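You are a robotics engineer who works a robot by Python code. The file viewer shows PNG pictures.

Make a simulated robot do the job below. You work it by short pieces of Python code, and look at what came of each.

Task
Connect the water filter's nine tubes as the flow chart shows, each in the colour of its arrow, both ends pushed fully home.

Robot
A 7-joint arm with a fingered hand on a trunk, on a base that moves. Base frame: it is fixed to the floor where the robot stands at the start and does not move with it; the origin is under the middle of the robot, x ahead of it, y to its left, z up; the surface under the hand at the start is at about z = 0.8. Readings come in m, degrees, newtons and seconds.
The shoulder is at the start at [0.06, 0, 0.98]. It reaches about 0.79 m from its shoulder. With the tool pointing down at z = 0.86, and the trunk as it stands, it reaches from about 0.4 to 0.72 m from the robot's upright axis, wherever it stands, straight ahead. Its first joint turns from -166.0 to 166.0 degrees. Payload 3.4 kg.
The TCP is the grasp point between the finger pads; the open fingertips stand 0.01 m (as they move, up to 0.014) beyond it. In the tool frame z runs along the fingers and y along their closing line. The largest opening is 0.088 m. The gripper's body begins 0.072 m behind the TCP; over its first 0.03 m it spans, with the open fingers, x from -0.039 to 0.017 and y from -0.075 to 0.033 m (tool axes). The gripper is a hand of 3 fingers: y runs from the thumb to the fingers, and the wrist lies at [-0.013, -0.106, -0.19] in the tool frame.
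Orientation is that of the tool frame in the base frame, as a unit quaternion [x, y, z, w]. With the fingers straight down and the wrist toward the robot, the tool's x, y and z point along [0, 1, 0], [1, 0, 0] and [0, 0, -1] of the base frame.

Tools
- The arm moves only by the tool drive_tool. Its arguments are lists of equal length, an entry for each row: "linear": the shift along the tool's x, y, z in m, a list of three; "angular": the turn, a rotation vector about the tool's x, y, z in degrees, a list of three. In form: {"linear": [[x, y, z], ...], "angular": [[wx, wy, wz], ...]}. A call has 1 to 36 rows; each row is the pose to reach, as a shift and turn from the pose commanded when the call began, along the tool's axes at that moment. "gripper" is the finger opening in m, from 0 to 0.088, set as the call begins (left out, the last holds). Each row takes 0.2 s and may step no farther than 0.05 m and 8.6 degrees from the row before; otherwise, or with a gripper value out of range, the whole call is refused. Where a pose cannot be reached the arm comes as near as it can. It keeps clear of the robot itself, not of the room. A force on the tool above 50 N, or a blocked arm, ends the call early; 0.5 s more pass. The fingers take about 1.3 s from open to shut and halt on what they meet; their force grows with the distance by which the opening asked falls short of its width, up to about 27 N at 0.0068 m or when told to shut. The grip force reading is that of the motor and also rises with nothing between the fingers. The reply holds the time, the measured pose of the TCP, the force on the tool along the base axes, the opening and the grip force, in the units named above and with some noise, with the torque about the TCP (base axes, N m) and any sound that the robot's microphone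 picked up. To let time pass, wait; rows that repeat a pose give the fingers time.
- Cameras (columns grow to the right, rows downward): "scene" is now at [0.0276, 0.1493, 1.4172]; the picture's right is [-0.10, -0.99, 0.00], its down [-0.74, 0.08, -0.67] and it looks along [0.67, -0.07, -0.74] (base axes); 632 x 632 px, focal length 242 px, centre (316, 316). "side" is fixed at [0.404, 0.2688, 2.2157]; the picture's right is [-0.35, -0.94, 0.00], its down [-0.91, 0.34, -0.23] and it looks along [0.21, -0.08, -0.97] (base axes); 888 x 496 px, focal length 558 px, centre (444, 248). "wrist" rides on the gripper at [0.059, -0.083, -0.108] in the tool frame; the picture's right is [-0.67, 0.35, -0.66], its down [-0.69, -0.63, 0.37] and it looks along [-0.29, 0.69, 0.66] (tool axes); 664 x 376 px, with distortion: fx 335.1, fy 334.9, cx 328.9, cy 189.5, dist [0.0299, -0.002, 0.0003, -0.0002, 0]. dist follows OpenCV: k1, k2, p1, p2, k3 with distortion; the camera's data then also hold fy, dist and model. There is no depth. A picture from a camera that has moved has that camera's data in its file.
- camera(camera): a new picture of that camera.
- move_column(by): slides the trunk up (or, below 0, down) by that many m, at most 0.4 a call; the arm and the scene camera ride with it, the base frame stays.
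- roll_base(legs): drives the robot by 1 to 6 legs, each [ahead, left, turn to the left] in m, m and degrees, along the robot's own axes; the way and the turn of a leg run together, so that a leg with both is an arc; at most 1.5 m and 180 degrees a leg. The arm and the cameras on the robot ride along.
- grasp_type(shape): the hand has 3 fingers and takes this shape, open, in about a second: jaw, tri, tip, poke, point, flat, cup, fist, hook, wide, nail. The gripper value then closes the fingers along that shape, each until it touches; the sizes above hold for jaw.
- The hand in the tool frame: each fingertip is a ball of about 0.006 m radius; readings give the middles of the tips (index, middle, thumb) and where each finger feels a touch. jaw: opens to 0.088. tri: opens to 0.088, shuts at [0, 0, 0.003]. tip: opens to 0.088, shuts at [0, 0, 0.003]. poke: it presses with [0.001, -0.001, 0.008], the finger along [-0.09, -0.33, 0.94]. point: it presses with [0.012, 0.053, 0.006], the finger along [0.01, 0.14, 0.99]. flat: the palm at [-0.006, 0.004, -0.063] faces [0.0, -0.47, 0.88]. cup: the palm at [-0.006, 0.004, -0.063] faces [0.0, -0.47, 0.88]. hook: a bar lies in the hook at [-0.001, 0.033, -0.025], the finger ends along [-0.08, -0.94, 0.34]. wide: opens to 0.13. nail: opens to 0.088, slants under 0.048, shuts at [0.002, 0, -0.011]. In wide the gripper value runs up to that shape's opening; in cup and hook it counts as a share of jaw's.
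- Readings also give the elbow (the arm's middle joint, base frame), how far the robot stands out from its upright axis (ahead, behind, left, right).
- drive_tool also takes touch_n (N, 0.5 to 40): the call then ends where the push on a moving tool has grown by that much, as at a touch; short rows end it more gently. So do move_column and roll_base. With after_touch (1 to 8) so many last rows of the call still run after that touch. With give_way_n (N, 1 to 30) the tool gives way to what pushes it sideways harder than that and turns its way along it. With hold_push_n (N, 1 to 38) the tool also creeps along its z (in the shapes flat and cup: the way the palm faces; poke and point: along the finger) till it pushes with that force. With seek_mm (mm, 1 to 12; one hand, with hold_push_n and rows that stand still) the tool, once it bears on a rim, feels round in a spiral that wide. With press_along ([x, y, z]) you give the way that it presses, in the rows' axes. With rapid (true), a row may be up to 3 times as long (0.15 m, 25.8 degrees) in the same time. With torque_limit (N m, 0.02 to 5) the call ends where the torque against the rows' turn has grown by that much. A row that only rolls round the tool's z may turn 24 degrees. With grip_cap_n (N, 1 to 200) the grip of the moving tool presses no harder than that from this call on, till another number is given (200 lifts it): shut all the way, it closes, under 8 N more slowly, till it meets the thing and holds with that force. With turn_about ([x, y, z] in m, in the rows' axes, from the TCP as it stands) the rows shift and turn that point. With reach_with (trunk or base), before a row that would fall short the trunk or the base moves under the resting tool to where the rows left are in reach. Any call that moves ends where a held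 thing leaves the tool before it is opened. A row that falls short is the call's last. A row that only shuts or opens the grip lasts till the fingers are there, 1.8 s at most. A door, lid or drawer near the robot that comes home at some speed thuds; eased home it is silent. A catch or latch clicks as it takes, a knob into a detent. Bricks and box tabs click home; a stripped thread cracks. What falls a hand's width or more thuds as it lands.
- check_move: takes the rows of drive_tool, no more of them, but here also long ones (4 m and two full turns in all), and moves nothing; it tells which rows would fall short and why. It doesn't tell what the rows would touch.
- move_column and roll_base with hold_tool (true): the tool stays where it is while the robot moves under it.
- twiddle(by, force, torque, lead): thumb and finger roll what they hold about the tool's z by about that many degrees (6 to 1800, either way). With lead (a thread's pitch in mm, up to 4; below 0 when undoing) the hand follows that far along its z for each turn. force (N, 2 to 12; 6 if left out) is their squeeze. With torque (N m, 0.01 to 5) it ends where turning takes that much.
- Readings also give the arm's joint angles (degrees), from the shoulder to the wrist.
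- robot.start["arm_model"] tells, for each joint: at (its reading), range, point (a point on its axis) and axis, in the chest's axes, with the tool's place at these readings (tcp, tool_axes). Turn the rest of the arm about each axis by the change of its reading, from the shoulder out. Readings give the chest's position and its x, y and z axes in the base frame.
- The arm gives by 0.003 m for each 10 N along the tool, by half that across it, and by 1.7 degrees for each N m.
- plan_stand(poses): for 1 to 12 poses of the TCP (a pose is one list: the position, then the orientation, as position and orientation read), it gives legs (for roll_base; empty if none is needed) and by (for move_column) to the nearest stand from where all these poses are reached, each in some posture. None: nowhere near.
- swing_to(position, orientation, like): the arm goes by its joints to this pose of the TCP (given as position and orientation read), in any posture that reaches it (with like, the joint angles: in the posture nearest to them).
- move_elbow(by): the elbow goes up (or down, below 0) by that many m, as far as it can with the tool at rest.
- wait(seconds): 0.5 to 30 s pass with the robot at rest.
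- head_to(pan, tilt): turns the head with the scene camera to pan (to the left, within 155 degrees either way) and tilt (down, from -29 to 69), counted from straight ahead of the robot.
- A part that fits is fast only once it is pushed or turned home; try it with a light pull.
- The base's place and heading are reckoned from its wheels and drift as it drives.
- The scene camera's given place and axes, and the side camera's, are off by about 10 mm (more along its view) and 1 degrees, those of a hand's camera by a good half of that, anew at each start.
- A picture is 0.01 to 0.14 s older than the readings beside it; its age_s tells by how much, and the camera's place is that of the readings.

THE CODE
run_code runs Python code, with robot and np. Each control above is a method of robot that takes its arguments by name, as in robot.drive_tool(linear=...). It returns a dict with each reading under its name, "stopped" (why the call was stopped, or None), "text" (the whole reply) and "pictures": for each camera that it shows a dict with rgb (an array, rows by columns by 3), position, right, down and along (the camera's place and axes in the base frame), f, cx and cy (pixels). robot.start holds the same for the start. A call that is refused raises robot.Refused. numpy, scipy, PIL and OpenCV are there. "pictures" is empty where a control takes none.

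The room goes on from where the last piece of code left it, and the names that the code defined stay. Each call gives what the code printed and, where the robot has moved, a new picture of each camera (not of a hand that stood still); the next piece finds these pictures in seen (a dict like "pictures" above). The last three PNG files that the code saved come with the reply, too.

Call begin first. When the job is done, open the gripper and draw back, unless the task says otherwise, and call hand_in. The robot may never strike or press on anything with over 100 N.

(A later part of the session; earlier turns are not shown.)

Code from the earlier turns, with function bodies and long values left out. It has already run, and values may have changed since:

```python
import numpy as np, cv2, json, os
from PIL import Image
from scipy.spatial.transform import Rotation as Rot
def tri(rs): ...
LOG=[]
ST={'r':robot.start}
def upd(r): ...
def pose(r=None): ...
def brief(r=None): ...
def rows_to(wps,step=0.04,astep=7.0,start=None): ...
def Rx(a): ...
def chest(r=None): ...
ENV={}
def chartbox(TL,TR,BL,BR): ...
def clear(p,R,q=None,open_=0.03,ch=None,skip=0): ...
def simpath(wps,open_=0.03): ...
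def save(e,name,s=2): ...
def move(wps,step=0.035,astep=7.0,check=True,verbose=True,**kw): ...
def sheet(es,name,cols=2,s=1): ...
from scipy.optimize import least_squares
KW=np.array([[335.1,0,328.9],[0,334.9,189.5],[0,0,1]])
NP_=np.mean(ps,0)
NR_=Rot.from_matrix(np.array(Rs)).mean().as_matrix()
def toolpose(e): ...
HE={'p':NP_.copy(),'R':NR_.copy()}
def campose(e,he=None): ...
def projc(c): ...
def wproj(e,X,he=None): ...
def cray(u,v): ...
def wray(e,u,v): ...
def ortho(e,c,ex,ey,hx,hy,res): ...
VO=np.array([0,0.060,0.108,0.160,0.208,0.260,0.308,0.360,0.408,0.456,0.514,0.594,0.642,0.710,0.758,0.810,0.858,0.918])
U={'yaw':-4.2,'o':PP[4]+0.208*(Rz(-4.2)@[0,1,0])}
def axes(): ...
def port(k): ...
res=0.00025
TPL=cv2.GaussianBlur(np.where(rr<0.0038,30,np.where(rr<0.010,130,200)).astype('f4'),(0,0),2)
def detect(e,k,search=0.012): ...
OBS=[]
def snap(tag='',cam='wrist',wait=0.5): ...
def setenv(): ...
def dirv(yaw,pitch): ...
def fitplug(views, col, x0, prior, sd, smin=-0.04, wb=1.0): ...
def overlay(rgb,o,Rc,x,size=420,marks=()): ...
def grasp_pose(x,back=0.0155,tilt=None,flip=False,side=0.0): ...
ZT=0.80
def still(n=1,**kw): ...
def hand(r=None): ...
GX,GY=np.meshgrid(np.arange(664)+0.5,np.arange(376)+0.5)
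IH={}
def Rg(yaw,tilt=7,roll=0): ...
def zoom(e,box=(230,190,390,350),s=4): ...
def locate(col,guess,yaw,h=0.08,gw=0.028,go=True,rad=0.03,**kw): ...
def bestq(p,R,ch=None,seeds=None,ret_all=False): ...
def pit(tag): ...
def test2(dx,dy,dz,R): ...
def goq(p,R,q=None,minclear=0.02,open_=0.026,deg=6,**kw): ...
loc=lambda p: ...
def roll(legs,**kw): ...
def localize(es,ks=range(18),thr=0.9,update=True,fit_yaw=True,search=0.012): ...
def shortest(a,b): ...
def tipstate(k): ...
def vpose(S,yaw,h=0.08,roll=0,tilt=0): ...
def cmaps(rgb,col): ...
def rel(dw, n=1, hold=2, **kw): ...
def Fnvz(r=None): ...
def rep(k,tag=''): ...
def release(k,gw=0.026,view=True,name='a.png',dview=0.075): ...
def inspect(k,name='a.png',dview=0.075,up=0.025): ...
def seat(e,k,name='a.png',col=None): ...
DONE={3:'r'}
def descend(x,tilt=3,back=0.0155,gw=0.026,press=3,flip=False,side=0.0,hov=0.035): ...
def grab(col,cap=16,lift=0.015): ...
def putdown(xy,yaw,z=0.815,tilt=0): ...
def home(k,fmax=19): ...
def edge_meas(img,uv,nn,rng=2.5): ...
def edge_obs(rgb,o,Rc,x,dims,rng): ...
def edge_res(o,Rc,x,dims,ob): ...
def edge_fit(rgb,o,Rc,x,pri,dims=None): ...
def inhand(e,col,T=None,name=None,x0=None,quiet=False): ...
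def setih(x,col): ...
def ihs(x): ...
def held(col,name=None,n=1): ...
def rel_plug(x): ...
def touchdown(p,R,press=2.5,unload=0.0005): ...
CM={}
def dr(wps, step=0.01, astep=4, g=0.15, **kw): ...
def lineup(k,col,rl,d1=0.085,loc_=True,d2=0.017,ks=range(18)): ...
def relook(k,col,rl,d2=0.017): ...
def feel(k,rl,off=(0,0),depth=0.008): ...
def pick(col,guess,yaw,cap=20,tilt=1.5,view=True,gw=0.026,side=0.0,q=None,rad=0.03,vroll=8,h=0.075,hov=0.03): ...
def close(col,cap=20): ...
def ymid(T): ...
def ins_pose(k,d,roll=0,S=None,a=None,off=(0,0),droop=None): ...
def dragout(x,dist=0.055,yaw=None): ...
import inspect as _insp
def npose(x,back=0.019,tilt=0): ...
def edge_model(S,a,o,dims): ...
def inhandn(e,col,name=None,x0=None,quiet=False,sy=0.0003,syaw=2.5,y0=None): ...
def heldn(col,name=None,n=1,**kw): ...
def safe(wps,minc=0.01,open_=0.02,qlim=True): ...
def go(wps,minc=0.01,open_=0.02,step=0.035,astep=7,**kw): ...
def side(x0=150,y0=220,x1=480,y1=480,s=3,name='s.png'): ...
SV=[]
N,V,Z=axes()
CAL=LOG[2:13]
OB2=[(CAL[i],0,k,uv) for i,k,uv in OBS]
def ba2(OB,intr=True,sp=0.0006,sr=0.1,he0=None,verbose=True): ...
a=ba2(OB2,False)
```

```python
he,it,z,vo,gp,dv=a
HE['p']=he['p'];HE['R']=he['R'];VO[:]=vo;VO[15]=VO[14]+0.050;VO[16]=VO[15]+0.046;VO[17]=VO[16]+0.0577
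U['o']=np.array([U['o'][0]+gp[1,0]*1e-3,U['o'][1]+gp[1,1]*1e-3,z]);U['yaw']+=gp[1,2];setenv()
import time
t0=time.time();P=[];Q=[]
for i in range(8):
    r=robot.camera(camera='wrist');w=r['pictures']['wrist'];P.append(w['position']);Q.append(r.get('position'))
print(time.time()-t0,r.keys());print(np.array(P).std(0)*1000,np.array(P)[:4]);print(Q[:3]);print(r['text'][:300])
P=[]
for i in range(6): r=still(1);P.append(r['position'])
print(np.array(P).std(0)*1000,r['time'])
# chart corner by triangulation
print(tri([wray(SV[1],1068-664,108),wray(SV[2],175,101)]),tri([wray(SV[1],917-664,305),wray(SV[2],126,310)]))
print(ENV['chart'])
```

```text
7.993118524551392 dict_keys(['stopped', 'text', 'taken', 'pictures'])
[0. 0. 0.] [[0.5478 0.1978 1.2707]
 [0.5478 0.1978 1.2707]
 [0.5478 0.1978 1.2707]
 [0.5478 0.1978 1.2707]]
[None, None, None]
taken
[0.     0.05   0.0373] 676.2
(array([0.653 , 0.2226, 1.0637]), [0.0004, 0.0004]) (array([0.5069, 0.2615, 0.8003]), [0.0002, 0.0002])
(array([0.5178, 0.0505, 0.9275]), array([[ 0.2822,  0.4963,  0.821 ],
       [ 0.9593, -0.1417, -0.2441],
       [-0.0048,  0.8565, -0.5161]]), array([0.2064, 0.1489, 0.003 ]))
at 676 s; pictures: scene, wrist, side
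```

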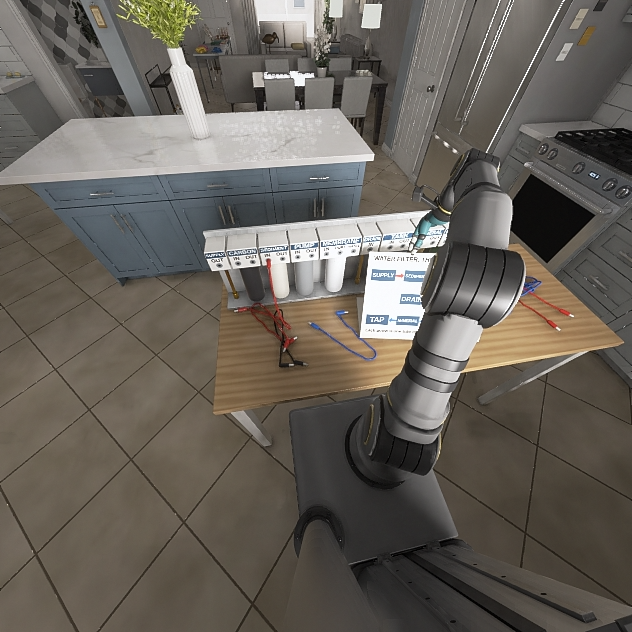

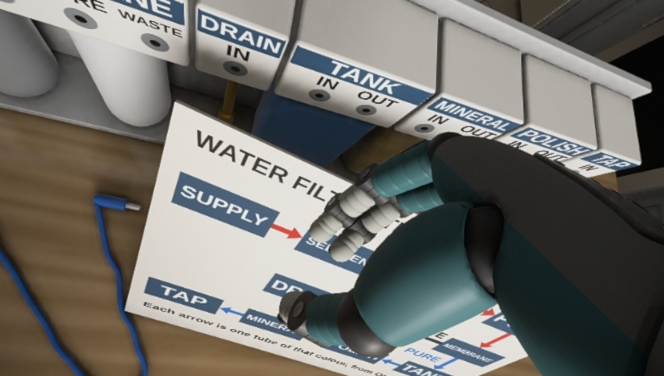

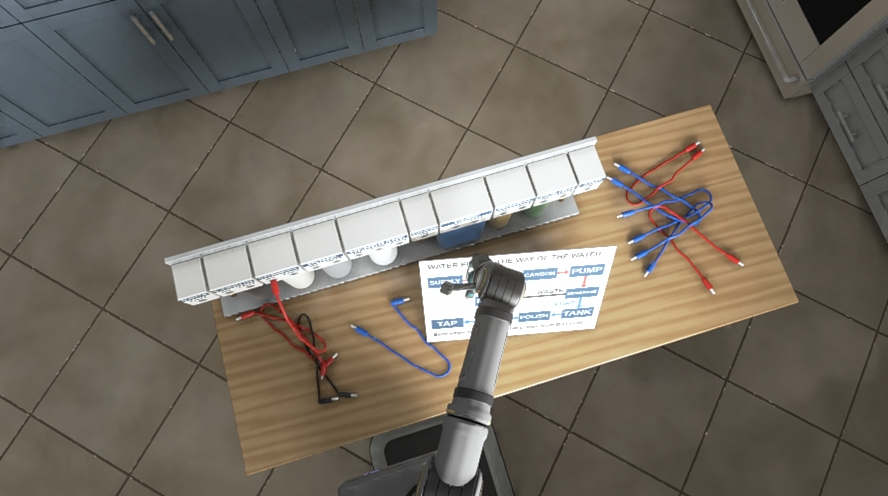

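```python
TLc=np.array([0.653,0.2226,1.064]);BLc=np.array([0.5069,0.2615,0.80]);dc=np.array([-0.27,-0.963,0])*0.425
ENV['chart']=chartbox(TLc,TLc+dc,BLc,BLc+dc)
_inhand_j=inhand
def inhand(e,col,T=None,name=None,x0=None,quiet=False):
    y0=-0.0012 if T is None else ymid(T)
    ty=0 if T is None else np.degrees(np.arctan2(T[0,1]-T[1,1],T[0,0]-T[1,0]))
    x0=np.array([0.0155,y0,0.004,0,2]) if x0 is None else np.array(x0)
    o,Rc=HE['p'],HE['R'];rgb=e['pic']['rgb']
    a1=projc((np.array([x0[0]-0.0075,y0,0.003])-o)@Rc);a2=projc((np.array([0.03,y0,0.003])-o)@Rc);d=(a2-a1)/np.linalg.norm(a2-a1)
    mask=((GX-a1[0])*d[0]+(GY-a1[1])*d[1])>0
    ft=np.array(e['r']['fingertips'])
    for c,rad in((ft[0],0.0075),(ft[2],0.008)):
        uv=projc((c-o)@Rc);mask&=np.hypot(GX-uv[0],GY-uv[1])>rad*335/((c-o)@Rc)[2]
    xr,rms=fitplug([(rgb,o,Rc,mask)],col,x0,np.r_[0.016,y0,0.003,x0[3]*0.7+ty*0.3,3],np.array([0.02,0.0003,0.004,2,10]))
    pri=lambda x:[(x[1]-np.tan(np.radians(x[3]))*x[0]-y0)/0.00025,(x[3]-ty)/4]
    best=None
    for xi in [xr,x0]:
        x,ob,r=edge_fit(rgb,o,Rc,xi,pri);c=np.sum(np.log1p((r/0.3)**2))+np.sum(1-ob[2])*1.0
        if best is None or c<best[0]: best=(c,x,r,ob)
    c,x,r,ob=best;setih(x,col);IH['w']=ob[2].mean();IH['res']=np.sqrt(np.mean(r**2));IH['off']=T is None
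    if name: Image.fromarray(overlay(rgb,o,Rc,x,450)).save(name)
    if not quiet: print('  ih',ihs(x),'ty %.1f'%ty,'res %.2f w %.2f'%(IH['res'],IH['w']))
    return x
BACK=0.0155
def view(guess,yaw,h=0.075,vroll=12,q=None,gw=0.026,minc=0.008):
    w=vpose(guess,yaw,h,vroll)
    if q is None: go(w,minc=minc,open_=gw,gripper=gw)
    else: r=goq(*w,q,minclear=minc,gripper=gw,verbose=False);assert not r['stopped']
def down(x,tilt=2.0,gw=0.026,sd=0.0,hov=0.03,back=None,rl=0):
    p,R=grasp_pose(x,BACK if back is None else back,tilt,side=sd)
    if rl: R=R@Rx(rl)
    w=[(np.r_[p[:2],ZT+0.010+hov],R),(np.r_[p[:2],ZT+0.019],R)];s=simpath(w,gw);assert s[1]<0.002 and min(s[0].values())>0.002,s
    r=move(w,gripper=gw,verbose=False,step=0.025,touch_n=None) if 0 else move(w,gripper=gw,verbose=False,step=0.025);assert not r['stopped']
    move((np.r_[p[:2],ZT+0.016],R),verbose=False,check=False)
    for i in range(2):
        lin,ang=rows_to([(np.r_[p[:2],ZT+0.002],R)],0.0015,4);upd(robot.drive_tool(linear=lin,angular=ang,touch_n=2.5))
        if pose()[0][2]<ZT+0.0122: break
    z=pose()[0][2];rel([0,0,0.0005],1,0);print('down at %.4f'%z,'q',ST['r']['joint angles']);return z<ZT+0.0125
def shut(col,cap=16):
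    still(3,gripper=0.0,grip_cap_n=cap);IH.clear();IH['x']=np.array([BACK,-0.001,0.004,0,2]);x,e=held(col,'ih.png',1);hand();return x
go(((0.55,0.33,1.05),Rg(60,0,25)),minc=0.02)
view((0.60,0.415),40)
x=locate('b',(0.60,0.415),40,go=False,rad=0.02,ps=10,zs=0.004)
print(bestq(*grasp_pose(x,BACK,2),ret_all=True)[:2],ST['r']['joint angles'])
```

```text
found [ 1.8725  0.6005  0.4175 42.    ]
plug [ 0.6012  0.4177  0.8063 40.8324  2.2033] rms 0.102
[(2.6079997042650405, array([-23.4634,  45.2092,  -3.5947, 110.2094, -78.151 ,  31.2559, 139.6155])), (2.9276130972482908, array([ -1.2578,  47.6579,  20.7784, 110.2279, -91.9362,  45.1326, 141.5853]))] [-23.8, 27.7, -10.4, 116.3, -36.6, 29.3, 92.9]
at 680 s; pictures: scene, wrist, side, fit.png
```

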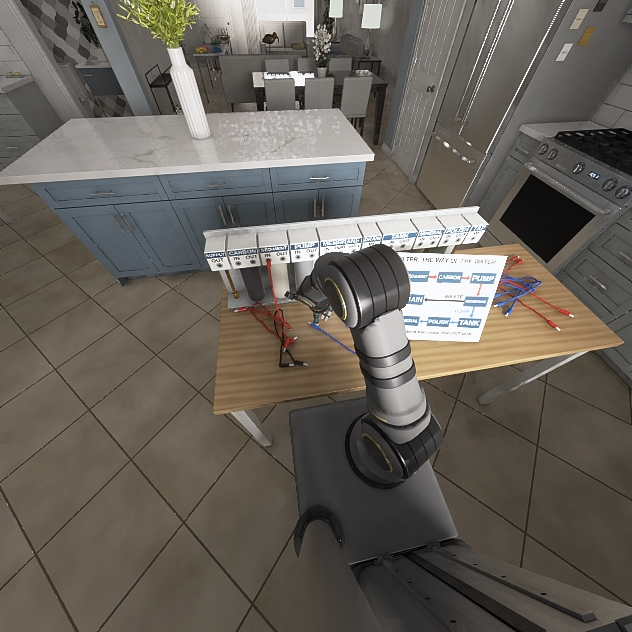

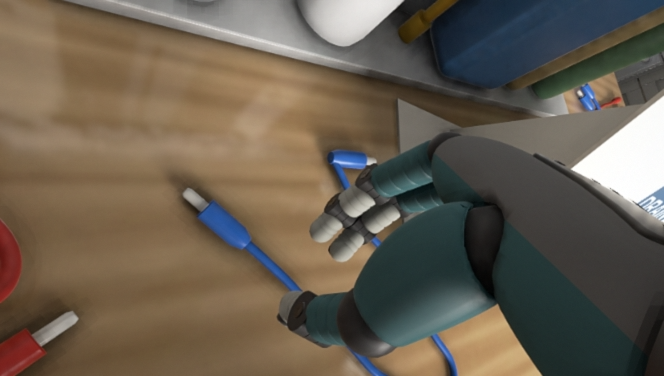

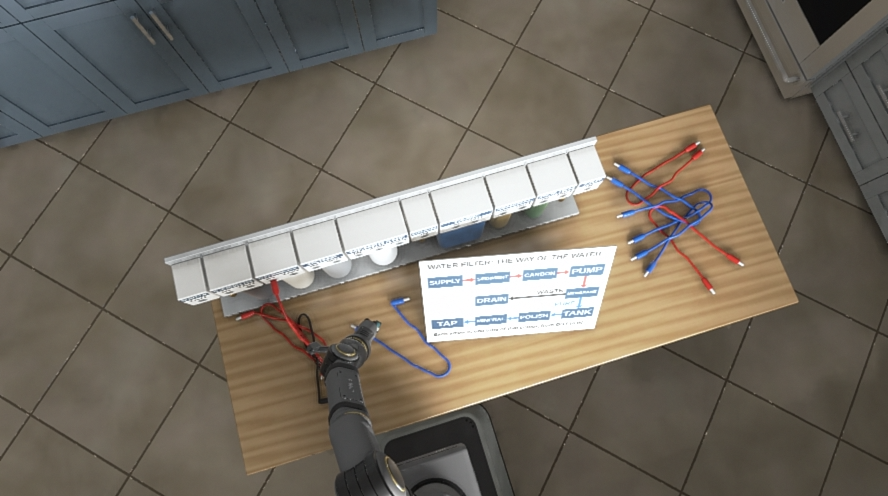

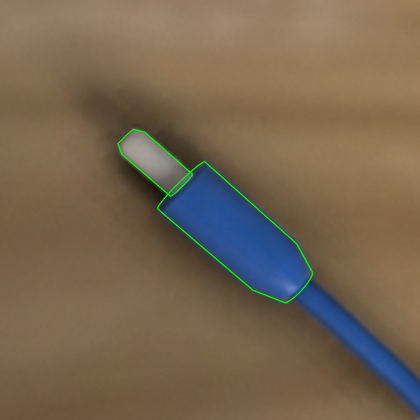

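```python
S0=np.array([0.0155,-0.001,0.0045]);a0=dirv(0,2)
def plan_ins(k,rls=(0,10,20,30),ds=(0.085,-0.021)):
    for rl in rls:
        out=[]
        for d in ds:
            p,R=ins_pose(k,d,rl,S0,a0);q=bestq(p,R)
            c=clear(p,R,q,0.010);out.append((d,None if q is None else q.round(0).tolist(),c['unit'],c['chart']))
        print(k,rl,out)
plan_ins(8)
ok=down(x)
if ok: x=shut('b')
```

```text
8 0 [(0.085, [-24.0, 27.0, -20.0, 92.0, -31.0, 68.0, 110.0], 0.0684, 0.0457), (-0.021, [-16.0, 54.0, -22.0, 48.0, -19.0, 80.0, 98.0], -0.0061, 0.0409)]
8 10 [(0.085, [-19.0, 25.0, -19.0, 92.0, -21.0, 65.0, 102.0], 0.0779, 0.0381), (-0.021, [-12.0, 52.0, -20.0, 48.0, -11.0, 79.0, 93.0], -0.0061, 0.0354)]
8 20 [(0.085, [-13.0, 24.0, -18.0, 91.0, -11.0, 63.0, 93.0], 0.0847, 0.031), (-0.021, [-7.0, 51.0, -17.0, 47.0, -3.0, 79.0, 88.0], -0.0061, 0.0314)]
8 30 [(0.085, [-7.0, 24.0, -16.0, 91.0, -0.0, 63.0, 84.0], 0.0882, 0.0244), (-0.021, [-1.0, 52.0, -15.0, 45.0, 5.0, 80.0, 84.0], -0.0071, 0.0228)]
down at 0.8106 q [-43.8, 48.5, -25.8, 110.7, -55.8, 19.2, 127.4]
  ih tip [31.  -1.1  3.6] yaw -1.0 pitch 0.3 z0 3.4 Sx 16.0 ty 0.8 res 0.20 w 0.88
w 0.0068 gf 16.1 tips [[0.0026, 0.0105, 0.0035], [-0.0098, 0.0102, 0.0034], [0.0001, -0.0112, 0.0033]] touch [[0.0037, 0.0069, 0.0028], [-0.0099, 0.0067, 0.0025], [0.0001, -0.007, 0.0023]] stop None snd []
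at 687 s; pictures: scene, wrist, side, ih.png
```

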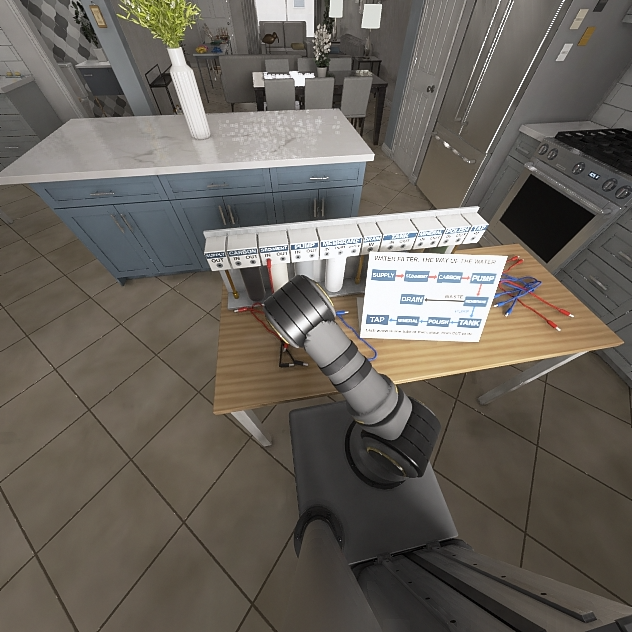

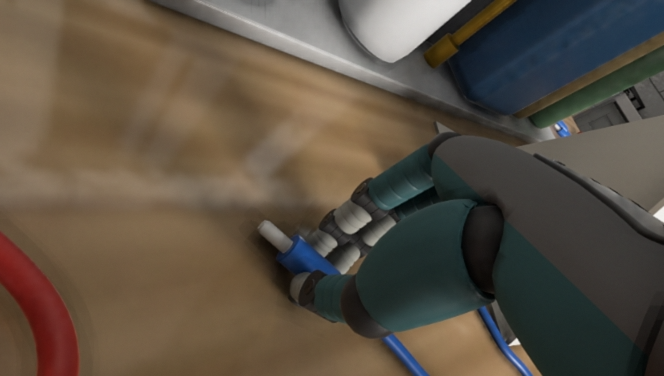

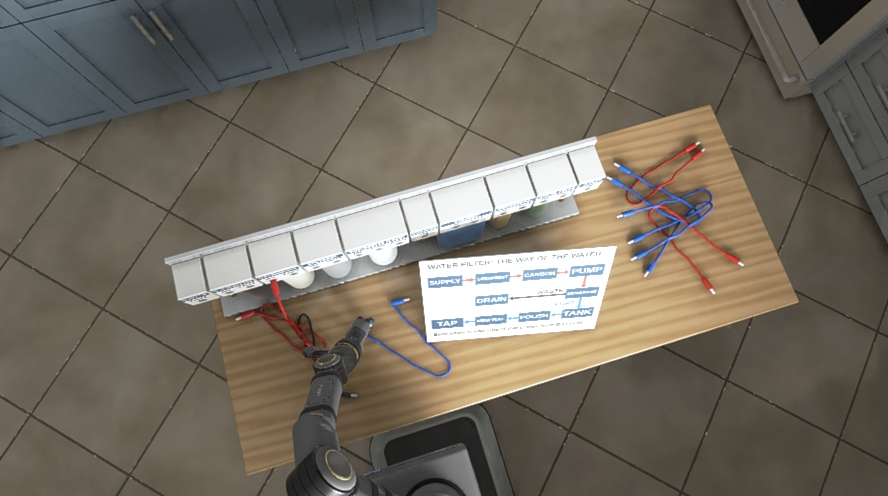

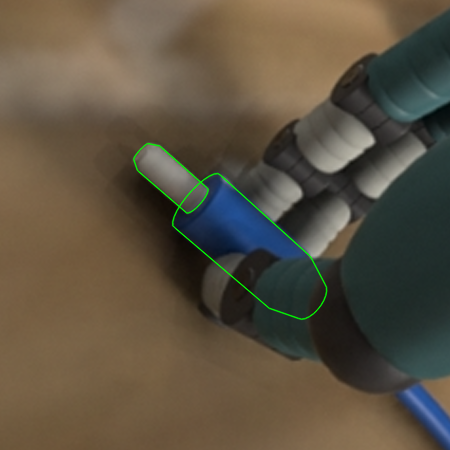

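```python
def okgrip(x,lim=9):
    good=x is not None and IH['w']>0.55 and IH['res']<0.45 and not IH['off'] and abs(x[4])<lim+5 and x[4]>-lim
    if not good: print('GRIP DOUBTFUL')
    return good
def carry(k,col,rl,via=(),d1=0.085,up=0.0,step=0.04,astep=7.5,minc=0.012,ks=None,side_=0.0):
    N,V,Z=axes();p,R=pose();w=[]
    if p[2]<0.83: w.append((p+[0,0,0.03],R))
    pe,Re=ins_pose(k,d1,rl);w+=list(via)+[(pe+Z*up+V*side_,Re)]
    s=simpath(w[1:] if p[2]<0.83 and 0 else w,0.01);m=dict(s[0]);m.pop('table');assert min(m.values())>minc and s[1]<0.002,s
    r=move(w,step=step,astep=astep,verbose=False);assert not r['stopped']
    x,e=held(col,'ih.png')
    if x is None: return None
    sh=localize([e],ks=[j for j in (ks or range(18)) if j not in DONE],thr=0.78 if k>9 else 0.84,fit_yaw=False)
    CM['c']=e['tp'];CM['e']=e
    return x
x=carry(8,'b',12)
if okgrip(x): x=relook(8,'b',12)
brief();hand()
```

```text
ih tip [31.2 -3.8  1.8] yaw -5.8 pitch -3.2 z0 3.5 Sx 16.3 ty -4.1 res 0.20 w 0.88
ports seen [8]
shift mm/deg [ 0.54 -0.74  0.    0.  ] sd [0.34 0.31 0.7  0.02] rms px 0.00
  ih tip [31.9 -2.3  1.3] yaw -0.9 pitch -2.3 z0 2.6 Sx 16.9 ty 0.1 res 0.23 w 0.98
  ih tip [32.  -2.5  1. ] yaw -0.9 pitch -2.6 z0 2.4 Sx 17.0 ty 0.1 res 0.21 w 0.98
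  ih tip [32.  -2.5  1. ] yaw -0.8 pitch -2.5 z0 2.4 Sx 17.0 ty 0.1 res 0.21 w 0.98
  clear at home {'table': 0.2131, 'unit': 0.0018, 'chart': 0.0301} every row is in reach
t 695.0 p [0.6709 0.2937 1.0196] x [ 0.986 -0.165  0.025] z [ 0.058  0.203 -0.977] F [-0.4, -0.7, -0.4] w 0.0076 gf 15.9 q [-12.3, 44.3, -17.9, 61.5, -12.8, 77.2, 98.9] stop None
w 0.0076 gf 15.9 tips [[0.0045, 0.0086, 0.0023], [-0.0101, 0.0103, 0.0029], [0.0006, -0.0111, 0.0017]] touch [[0.005, 0.0065, 0.0036], [-0.01, 0.0058, 0.0035], [0.0003, -0.0076, 0.003]] stop None snd []
at 695 s; pictures: scene, wrist, side, ih.png
```

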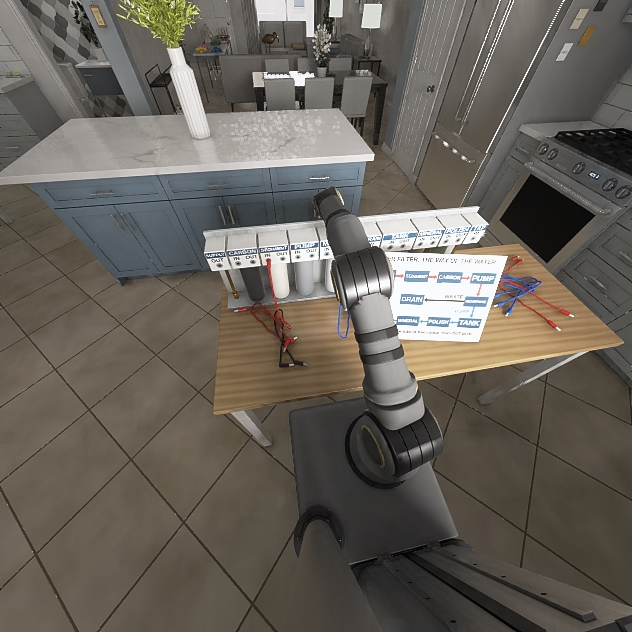

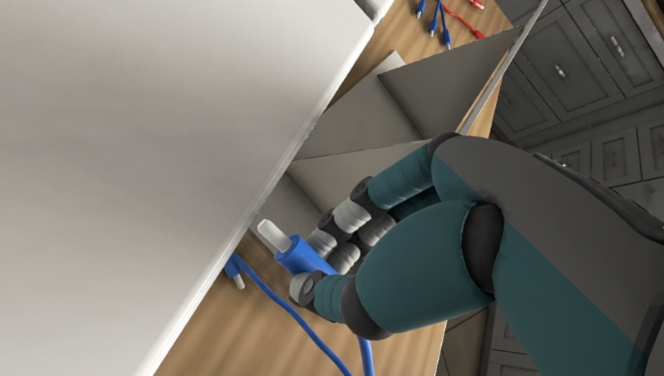

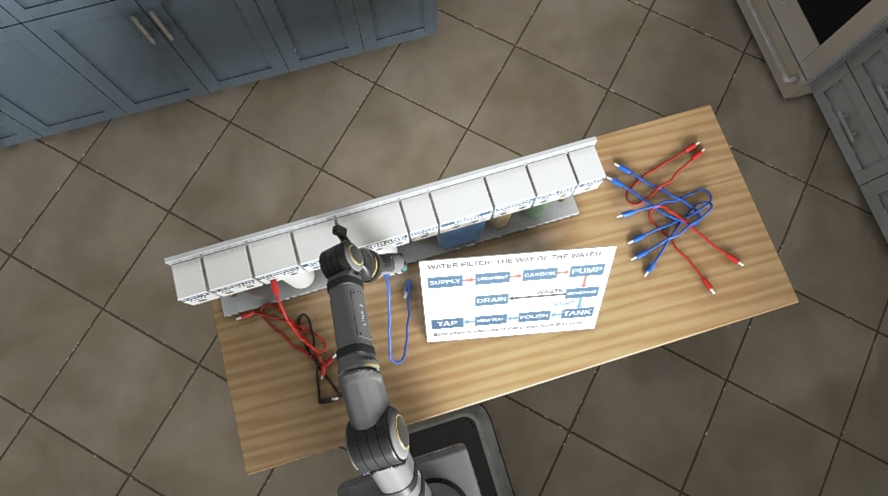

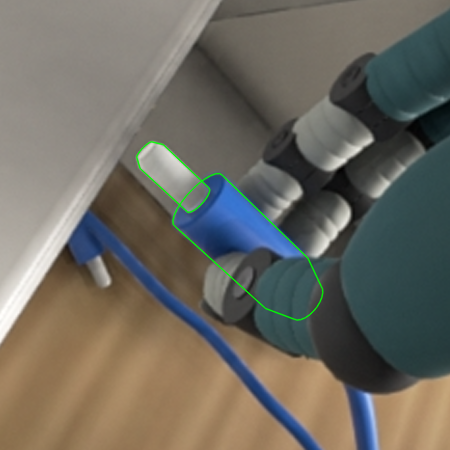

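```python
d=feel(8,12);print(d);hand()
save(CM['e'],'a.png',1.5)
for k in range(5,12):
    dd=detect(CM['e'],k);print(k,None if dd is None else (round(dd[0],2),((dd[2]-port(k))*1000).round(1)))
```

```text
felt tip [ 1.3 -0.7 -1. ] F [-1.6 -0.2 -0.5] gf 15.9 heard None tx [4.2, -10.4, -1.4] 
1.320116101717945
w 0.0076 gf 15.9 tips [[0.0045, 0.0086, 0.0023], [-0.0101, 0.0103, 0.0029], [-0.0009, -0.0114, 0.0025]] touch [[0.0042, 0.0063, 0.0045], [-0.0104, 0.0066, 0.003], [-0.0014, -0.0066, 0.0019]] stop None snd []
5 None
6 None
7 None
8 (0.96, array([-0., -0.,  0.]))
9 (0.27, array([-0.2, -3.8,  7.1]))
10 None
11 None
at 698 s; pictures: scene, wrist, side, a.png
```

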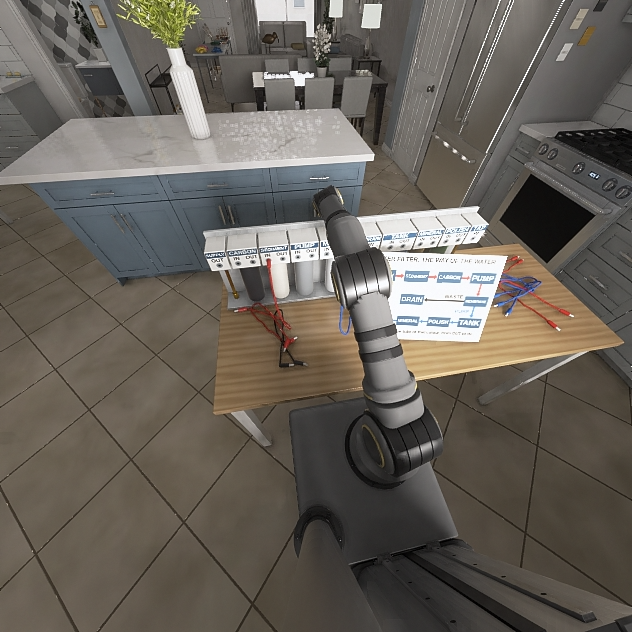

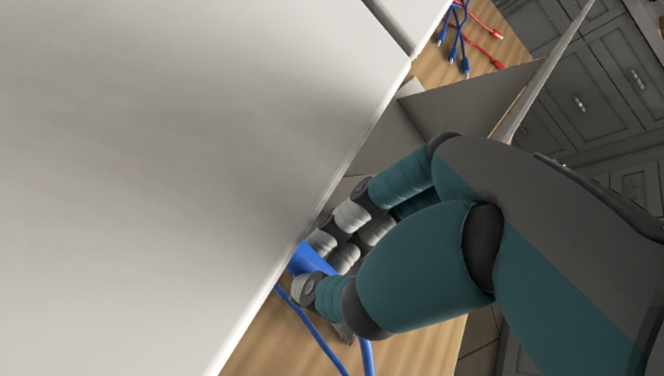

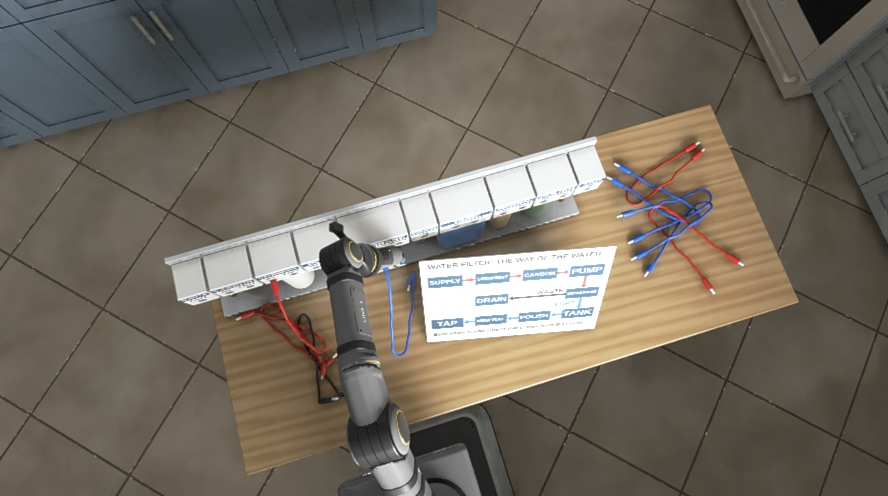

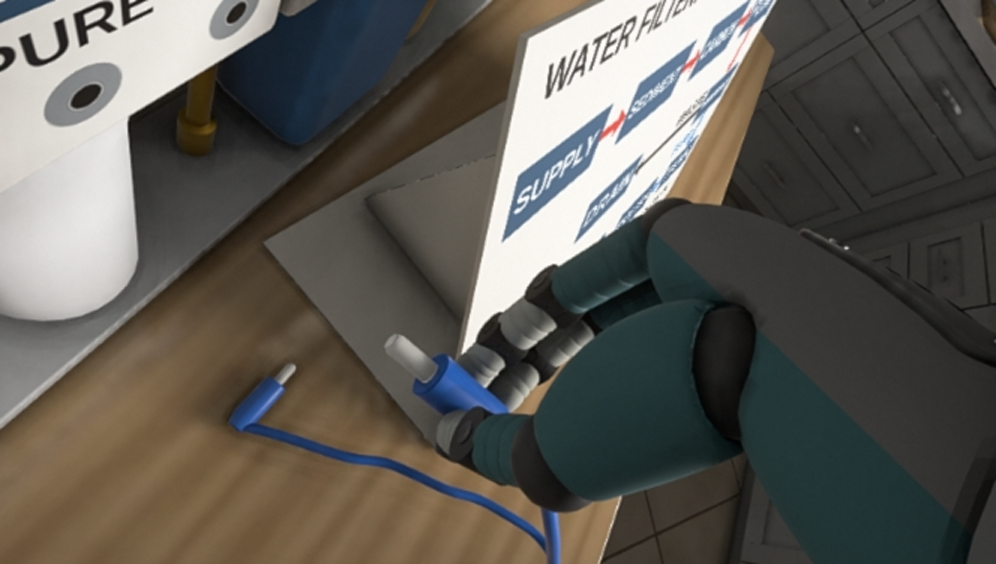

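```python
dr(ins_pose(8,0.006,12),step=0.004)
print(TPL.shape,res)
def detect(e,k,search=0.008,minfrac=0.45):
    N,V,Z=axes();c=port(k);uv=wproj(e,c);o,Rc=campose(e)
    if ((c-o)@Rc)[2]<0.03 or not(2<uv[0]<662 and 2<uv[1]<374): return None
    d=c-o
    if d@N/np.linalg.norm(d)<0.2: return None
    h=0.0125+search;g=np.arange(-h,h+res/2,res);X=c-g[None,:,None]*V-g[:,None,None]*Z
    q=projc((X-o)@Rc);val=((q[...,0]>2)&(q[...,0]<662)&(q[...,1]>2)&(q[...,1]<374)).astype('f4')
    if 'HM' in globals(): val*=1-cv2.remap(HM,q[...,0].astype('f4'),q[...,1].astype('f4'),cv2.INTER_NEAREST)
    im=ortho(e,c,-V,-Z,h,h,res);gr=im.astype('f4').mean(2)*val
    n=TPL.shape[0];gg=(np.arange(n)-(n-1)/2)*res;W=(np.hypot(*np.meshgrid(gg,gg))<0.0122).astype('f4');T=TPL.astype('f4')*W
    cc=lambda a,b:cv2.matchTemplate(a,b,cv2.TM_CCORR).astype('f8')
    gr=gr/255;T=T/max(T.max(),1e-6)
    n0=np.maximum(cc(val,W),1);sI=cc(gr,W);sT=cc(val,T)
    m=(cc(gr,T)-sI*sT/n0)/np.sqrt(np.maximum(cc(gr*gr,W)-sI**2/n0,1e-3)*np.maximum(cc(val,T*T)-sT**2/n0,1e-3))
    m[n0<minfrac*W.sum()]=-1
    y,x=np.unravel_index(np.argmax(m),m.shape);s=m[y,x]
    if not(0<x<m.shape[1]-1 and 0<y<m.shape[0]-1) or m[y-1:y+2,x-1:x+2].min()<0: return None
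    x2=x+0.5*(m[y,x-1]-m[y,x+1])/(m[y,x-1]-2*m[y,x]+m[y,x+1]);y2=y+0.5*(m[y-1,x]-m[y+1,x])/(m[y-1,x]-2*m[y,x]+m[y+1,x])
    X=c-V*(x2*res-search)-Z*(y2*res-search)
    return s,wproj(e,X),X,im
e=CM['e'];N,V,Z=axes();ims=[]
for k in (8,9):
    dd=detect(e,k);print(k,round(dd[0],2),((dd[2]-port(k))*1000).round(2));ims.append(dd[3])
print(localize([e],ks=[8,9],thr=0.8,update=False,fit_yaw=False))
sheet(ims+[np.repeat(cv2.resize(TPL,ims[0].shape[:2])[...,None],3,2).astype('u1')],'a.png',3,2)
o,_=campose(e);print('los',[round((port(8)-o)@a,3) for a in (N,V,Z)])
```

```text
(101, 101) 0.00025
8 0.95 [-0.   -0.    0.01]
9 0.96 [-0.02 -0.3   0.25]
ports seen [8, 9]
shift mm/deg [-0.37  0.31  0.88  0.  ] sd [0.24 0.28 0.5  0.02] rms px 0.16
[-0.3705  0.3053  0.8813  0.001 ]
los [np.float64(0.064), np.float64(-0.051), np.float64(-0.13)]
at 699 s; pictures: scene, wrist, side, a.png
```

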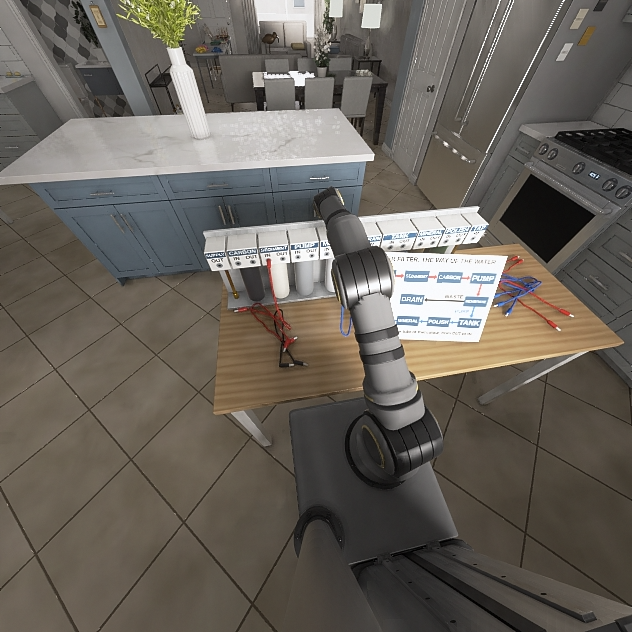

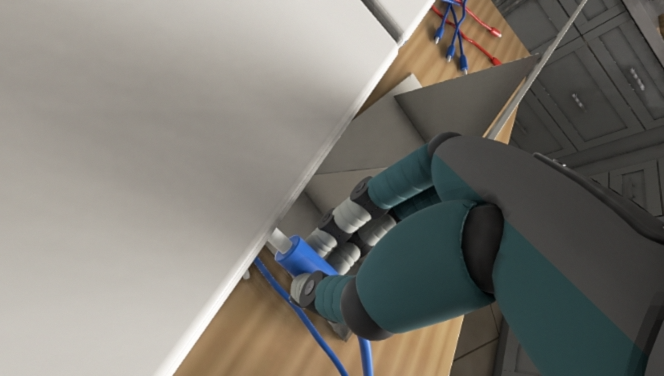

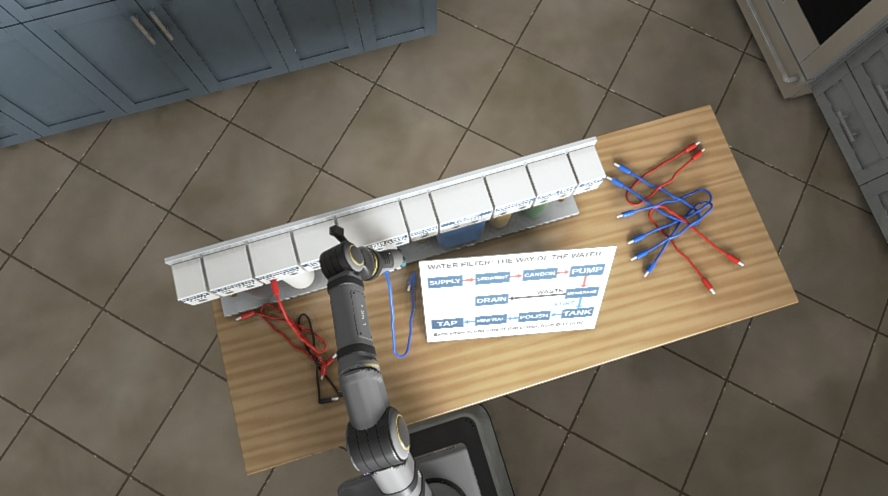

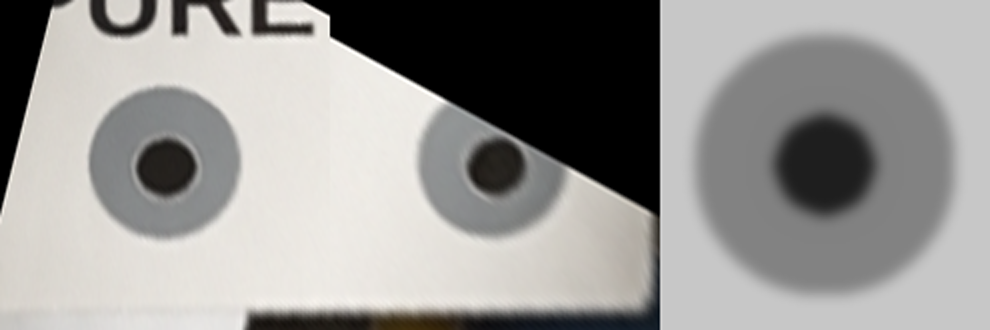

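```python
localize([CM['e']],ks=[8,9],thr=0.8,fit_yaw=False)
d=feel(8,12,off=(0.0005,0.001));print(d);hand()
```

```text
ports seen [8, 9]
shift mm/deg [-0.37  0.31  0.88  0.  ] sd [0.24 0.28 0.5  0.02] rms px 0.16
felt tip [ 5.4  0.1 -0.7] F [-2.1 -0.9  0.6] gf 16.4 heard None tx [4.8, -10.0, 0.3] 
5.351091190732684
w 0.0074 gf 16.4 tips [[0.0045, 0.0097, 0.0038], [-0.0101, 0.0103, 0.0029], [-0.001, -0.0106, 0.0017]] touch [[0.0048, 0.0058, 0.0038], [-0.01, 0.0061, 0.0028], [0.0003, -0.0066, 0.0025]] stop None snd []
at 703 s; pictures: scene, wrist, side
```

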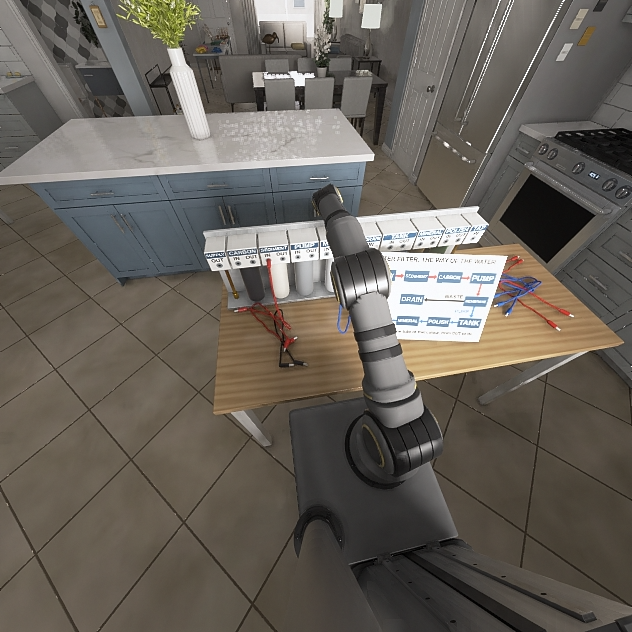

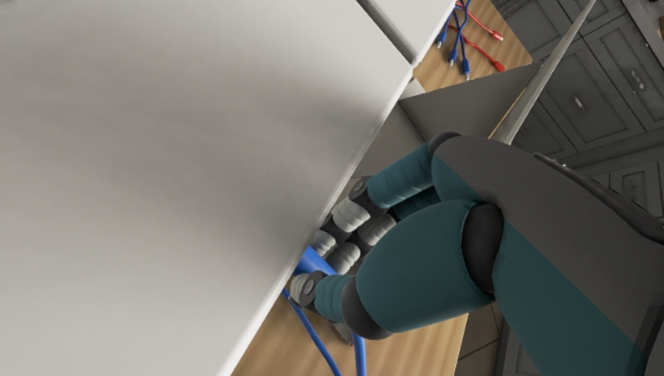

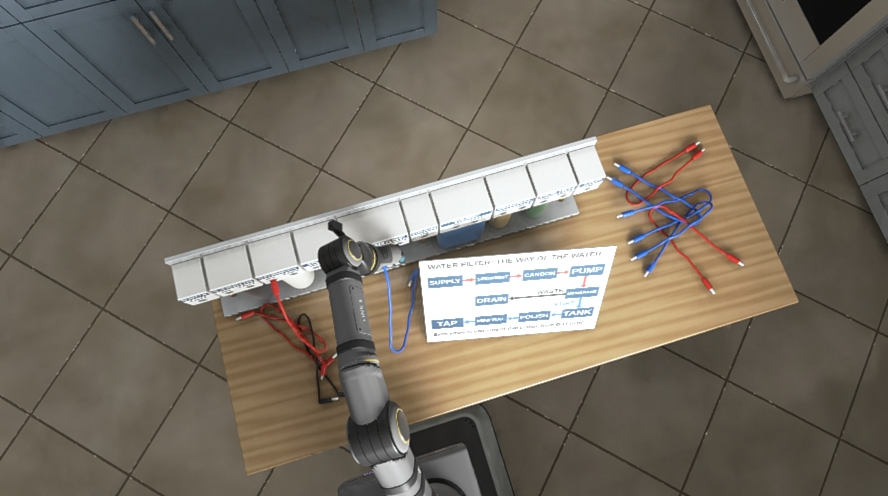

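```python
ok=home(8);print(ok);hand()
```

```text
tip [ 5.4 -0.3 -0.8] F [-4.2 -0.   0.2] gf 16.3 heard None tx [4.8, -9.7, -1.2] 
 tip [7.5 0.3 0.5] F [-7.7 -0.2 -0.6] gf 16.3 heard None tx [3.9, -10.3, -0.8] 
 tip [ 7.5 -0.9 -0.4] F [-11.7  -0.5  -0.2] gf 16.4 heard None tx [3.8, -11.3, -1.4] 
 tip [ 9.3 -0.1 -0. ] F [-13.7   0.2  -0.2] gf 16.1 heard None tx [3.9, -11.3, -0.7] 
 tip [10.  -0.7 -0.4] F [-17.4  -0.4   0.1] gf 15.5 heard None tx [4.5, -10.1, -1.9] 
 tip [13.7 -0.5 -0.2] F [-14.5  -1.3   0.4] gf 16.3 heard None tx [4.2, -10.3, -3.8] 
 tip [14.  -0.7  0.1] F [-16.1  -0.   -0.2] gf 15.8 heard None tx [3.6, -9.8, -4.4] 
 tip [17.5 -1.   0.9] F [-15.1  -0.1   0.7] gf 16.3 heard None tx [3.9, -10.3, -5.7] 
 tip [17.4 -3.   1.5] F [-17.   -0.9   0.4] gf 15.5 heard None tx [4.4, -10.2, -6.1] 
 tip [20.5 -1.6  1. ] F [-16.9  -0.7   1. ] gf 15.2 heard None tx [5.0, -10.0, -7.1] 
 tip [21.8 -2.   1. ] F [-18.6  -0.1   1.9] gf 16.2 heard None tx [2.3, -10.5, -9.0] 
 tip [22.6 -2.   2.1] F [-21.4  -0.6  -0.6] gf 15.9 heard None tx [12.7, -9.8, -10.3] 
False
w 0.0065 gf 15.9 tips [[0.004, 0.0052, 0.001], [-0.0098, 0.0113, 0.0027], [-0.0097, -0.0089, -0.0001]] touch [[0.0127, 0.0216, -0.0418], [-0.0098, 0.0074, 0.004], [-0.0103, -0.0065, 0.003]] stop None snd []
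at 720 s; pictures: scene, wrist, side
```

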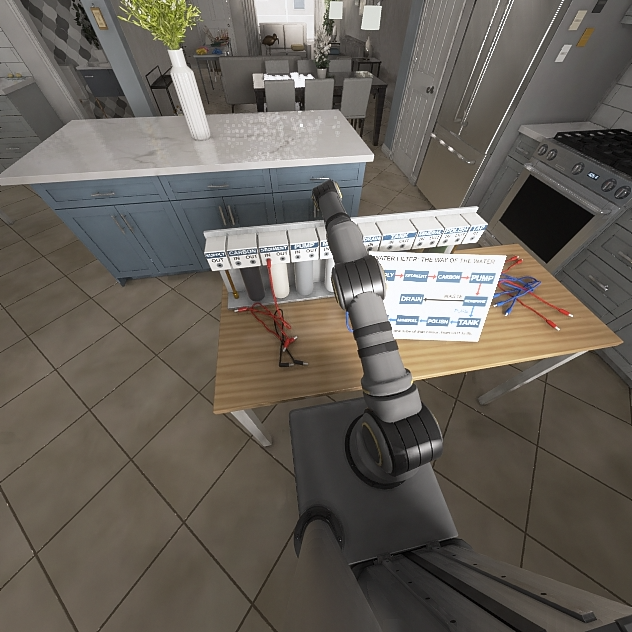

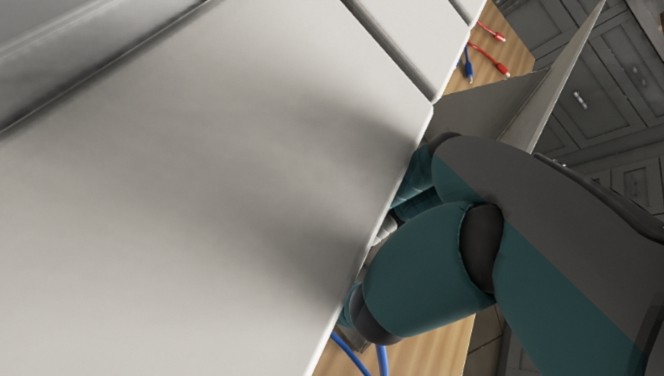

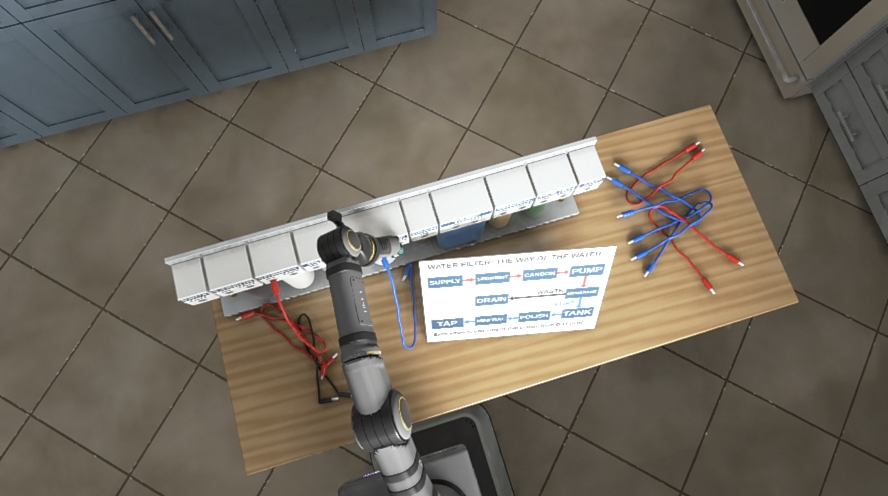

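```python
N,V,Z=axes()
for i in range(5):
    rel(-N*0.002,2,2);rep(8);print('   ',ST['r']['fingertips'],ST['r']['touch'])
    if Fnvz()[0]>2: break
e=snap();sheet([zoom(e)],'a.png',1);side(330,215,450,305,8)
```

```text
tip [22.4 -2.1  2.1] F [-16.3   0.    1.4] gf 15.9 heard None tx [2.0, -10.3, -10.5] 
    [[0.0034, 0.0039, 0.0023], [-0.0102, 0.0097, 0.0026], [-0.0097, -0.0089, -0.0001]] [[0.002, 0.0039, 0.0034], [-0.0103, 0.0064, 0.0041], [-0.0105, -0.0065, 0.0023]]
 tip [21.5 -2.2  2.1] F [-8.9 -0.2  0.4] gf 15.8 heard None tx [2.6, -9.7, -8.9] 
    [[0.0052, 0.0043, 0.0019], [-0.0102, 0.0097, 0.0026], [-0.0097, -0.0089, -0.0001]] [[0.0026, 0.0041, 0.0025], [-0.0097, 0.006, 0.0039], [-0.0089, -0.0059, 0.0016]]
 tip [21.2 -1.8  2.2] F [-5.1 -1.   0.4] gf 15.6 heard None tx [2.1, -9.6, -9.2] 
    [[0.0052, 0.0043, 0.0019], [-0.0102, 0.0097, 0.0026], [-0.0097, -0.0089, -0.0001]] [[0.0021, 0.0039, 0.0032], [-0.0096, 0.0075, 0.0038], [-0.0092, -0.0066, 0.002]]
 tip [21.1 -1.5  2.5] F [1.7 2.1 1.1] gf 15.7 heard None tx [0.3, -10.0, -9.0] 
    [[0.0031, 0.0038, 0.002], [-0.0102, 0.0097, 0.0026], [-0.0097, -0.0089, -0.0001]] [[0.0003, 0.0031, 0.003], [-0.01, 0.0069, 0.0034], [-0.009, -0.0052, 0.0026]]
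 tip [18.5 -1.1  1.4] F [0.4 0.4 0.1] gf 9.4 heard None tx None stopped in row 4: the held thing left the tool; the commanded pose is now the measured one
Traceback (most recent call last):
  File "code118", line 3, in <module>
    rel(-N*0.002,2,2);rep(8);print('   ',ST['r']['fingertips'],ST['r']['touch'])
                                                               ~~~~~~~^^^^^^^^^
KeyError: 'touch'
at 725 s; pictures: scene, wrist, side
```

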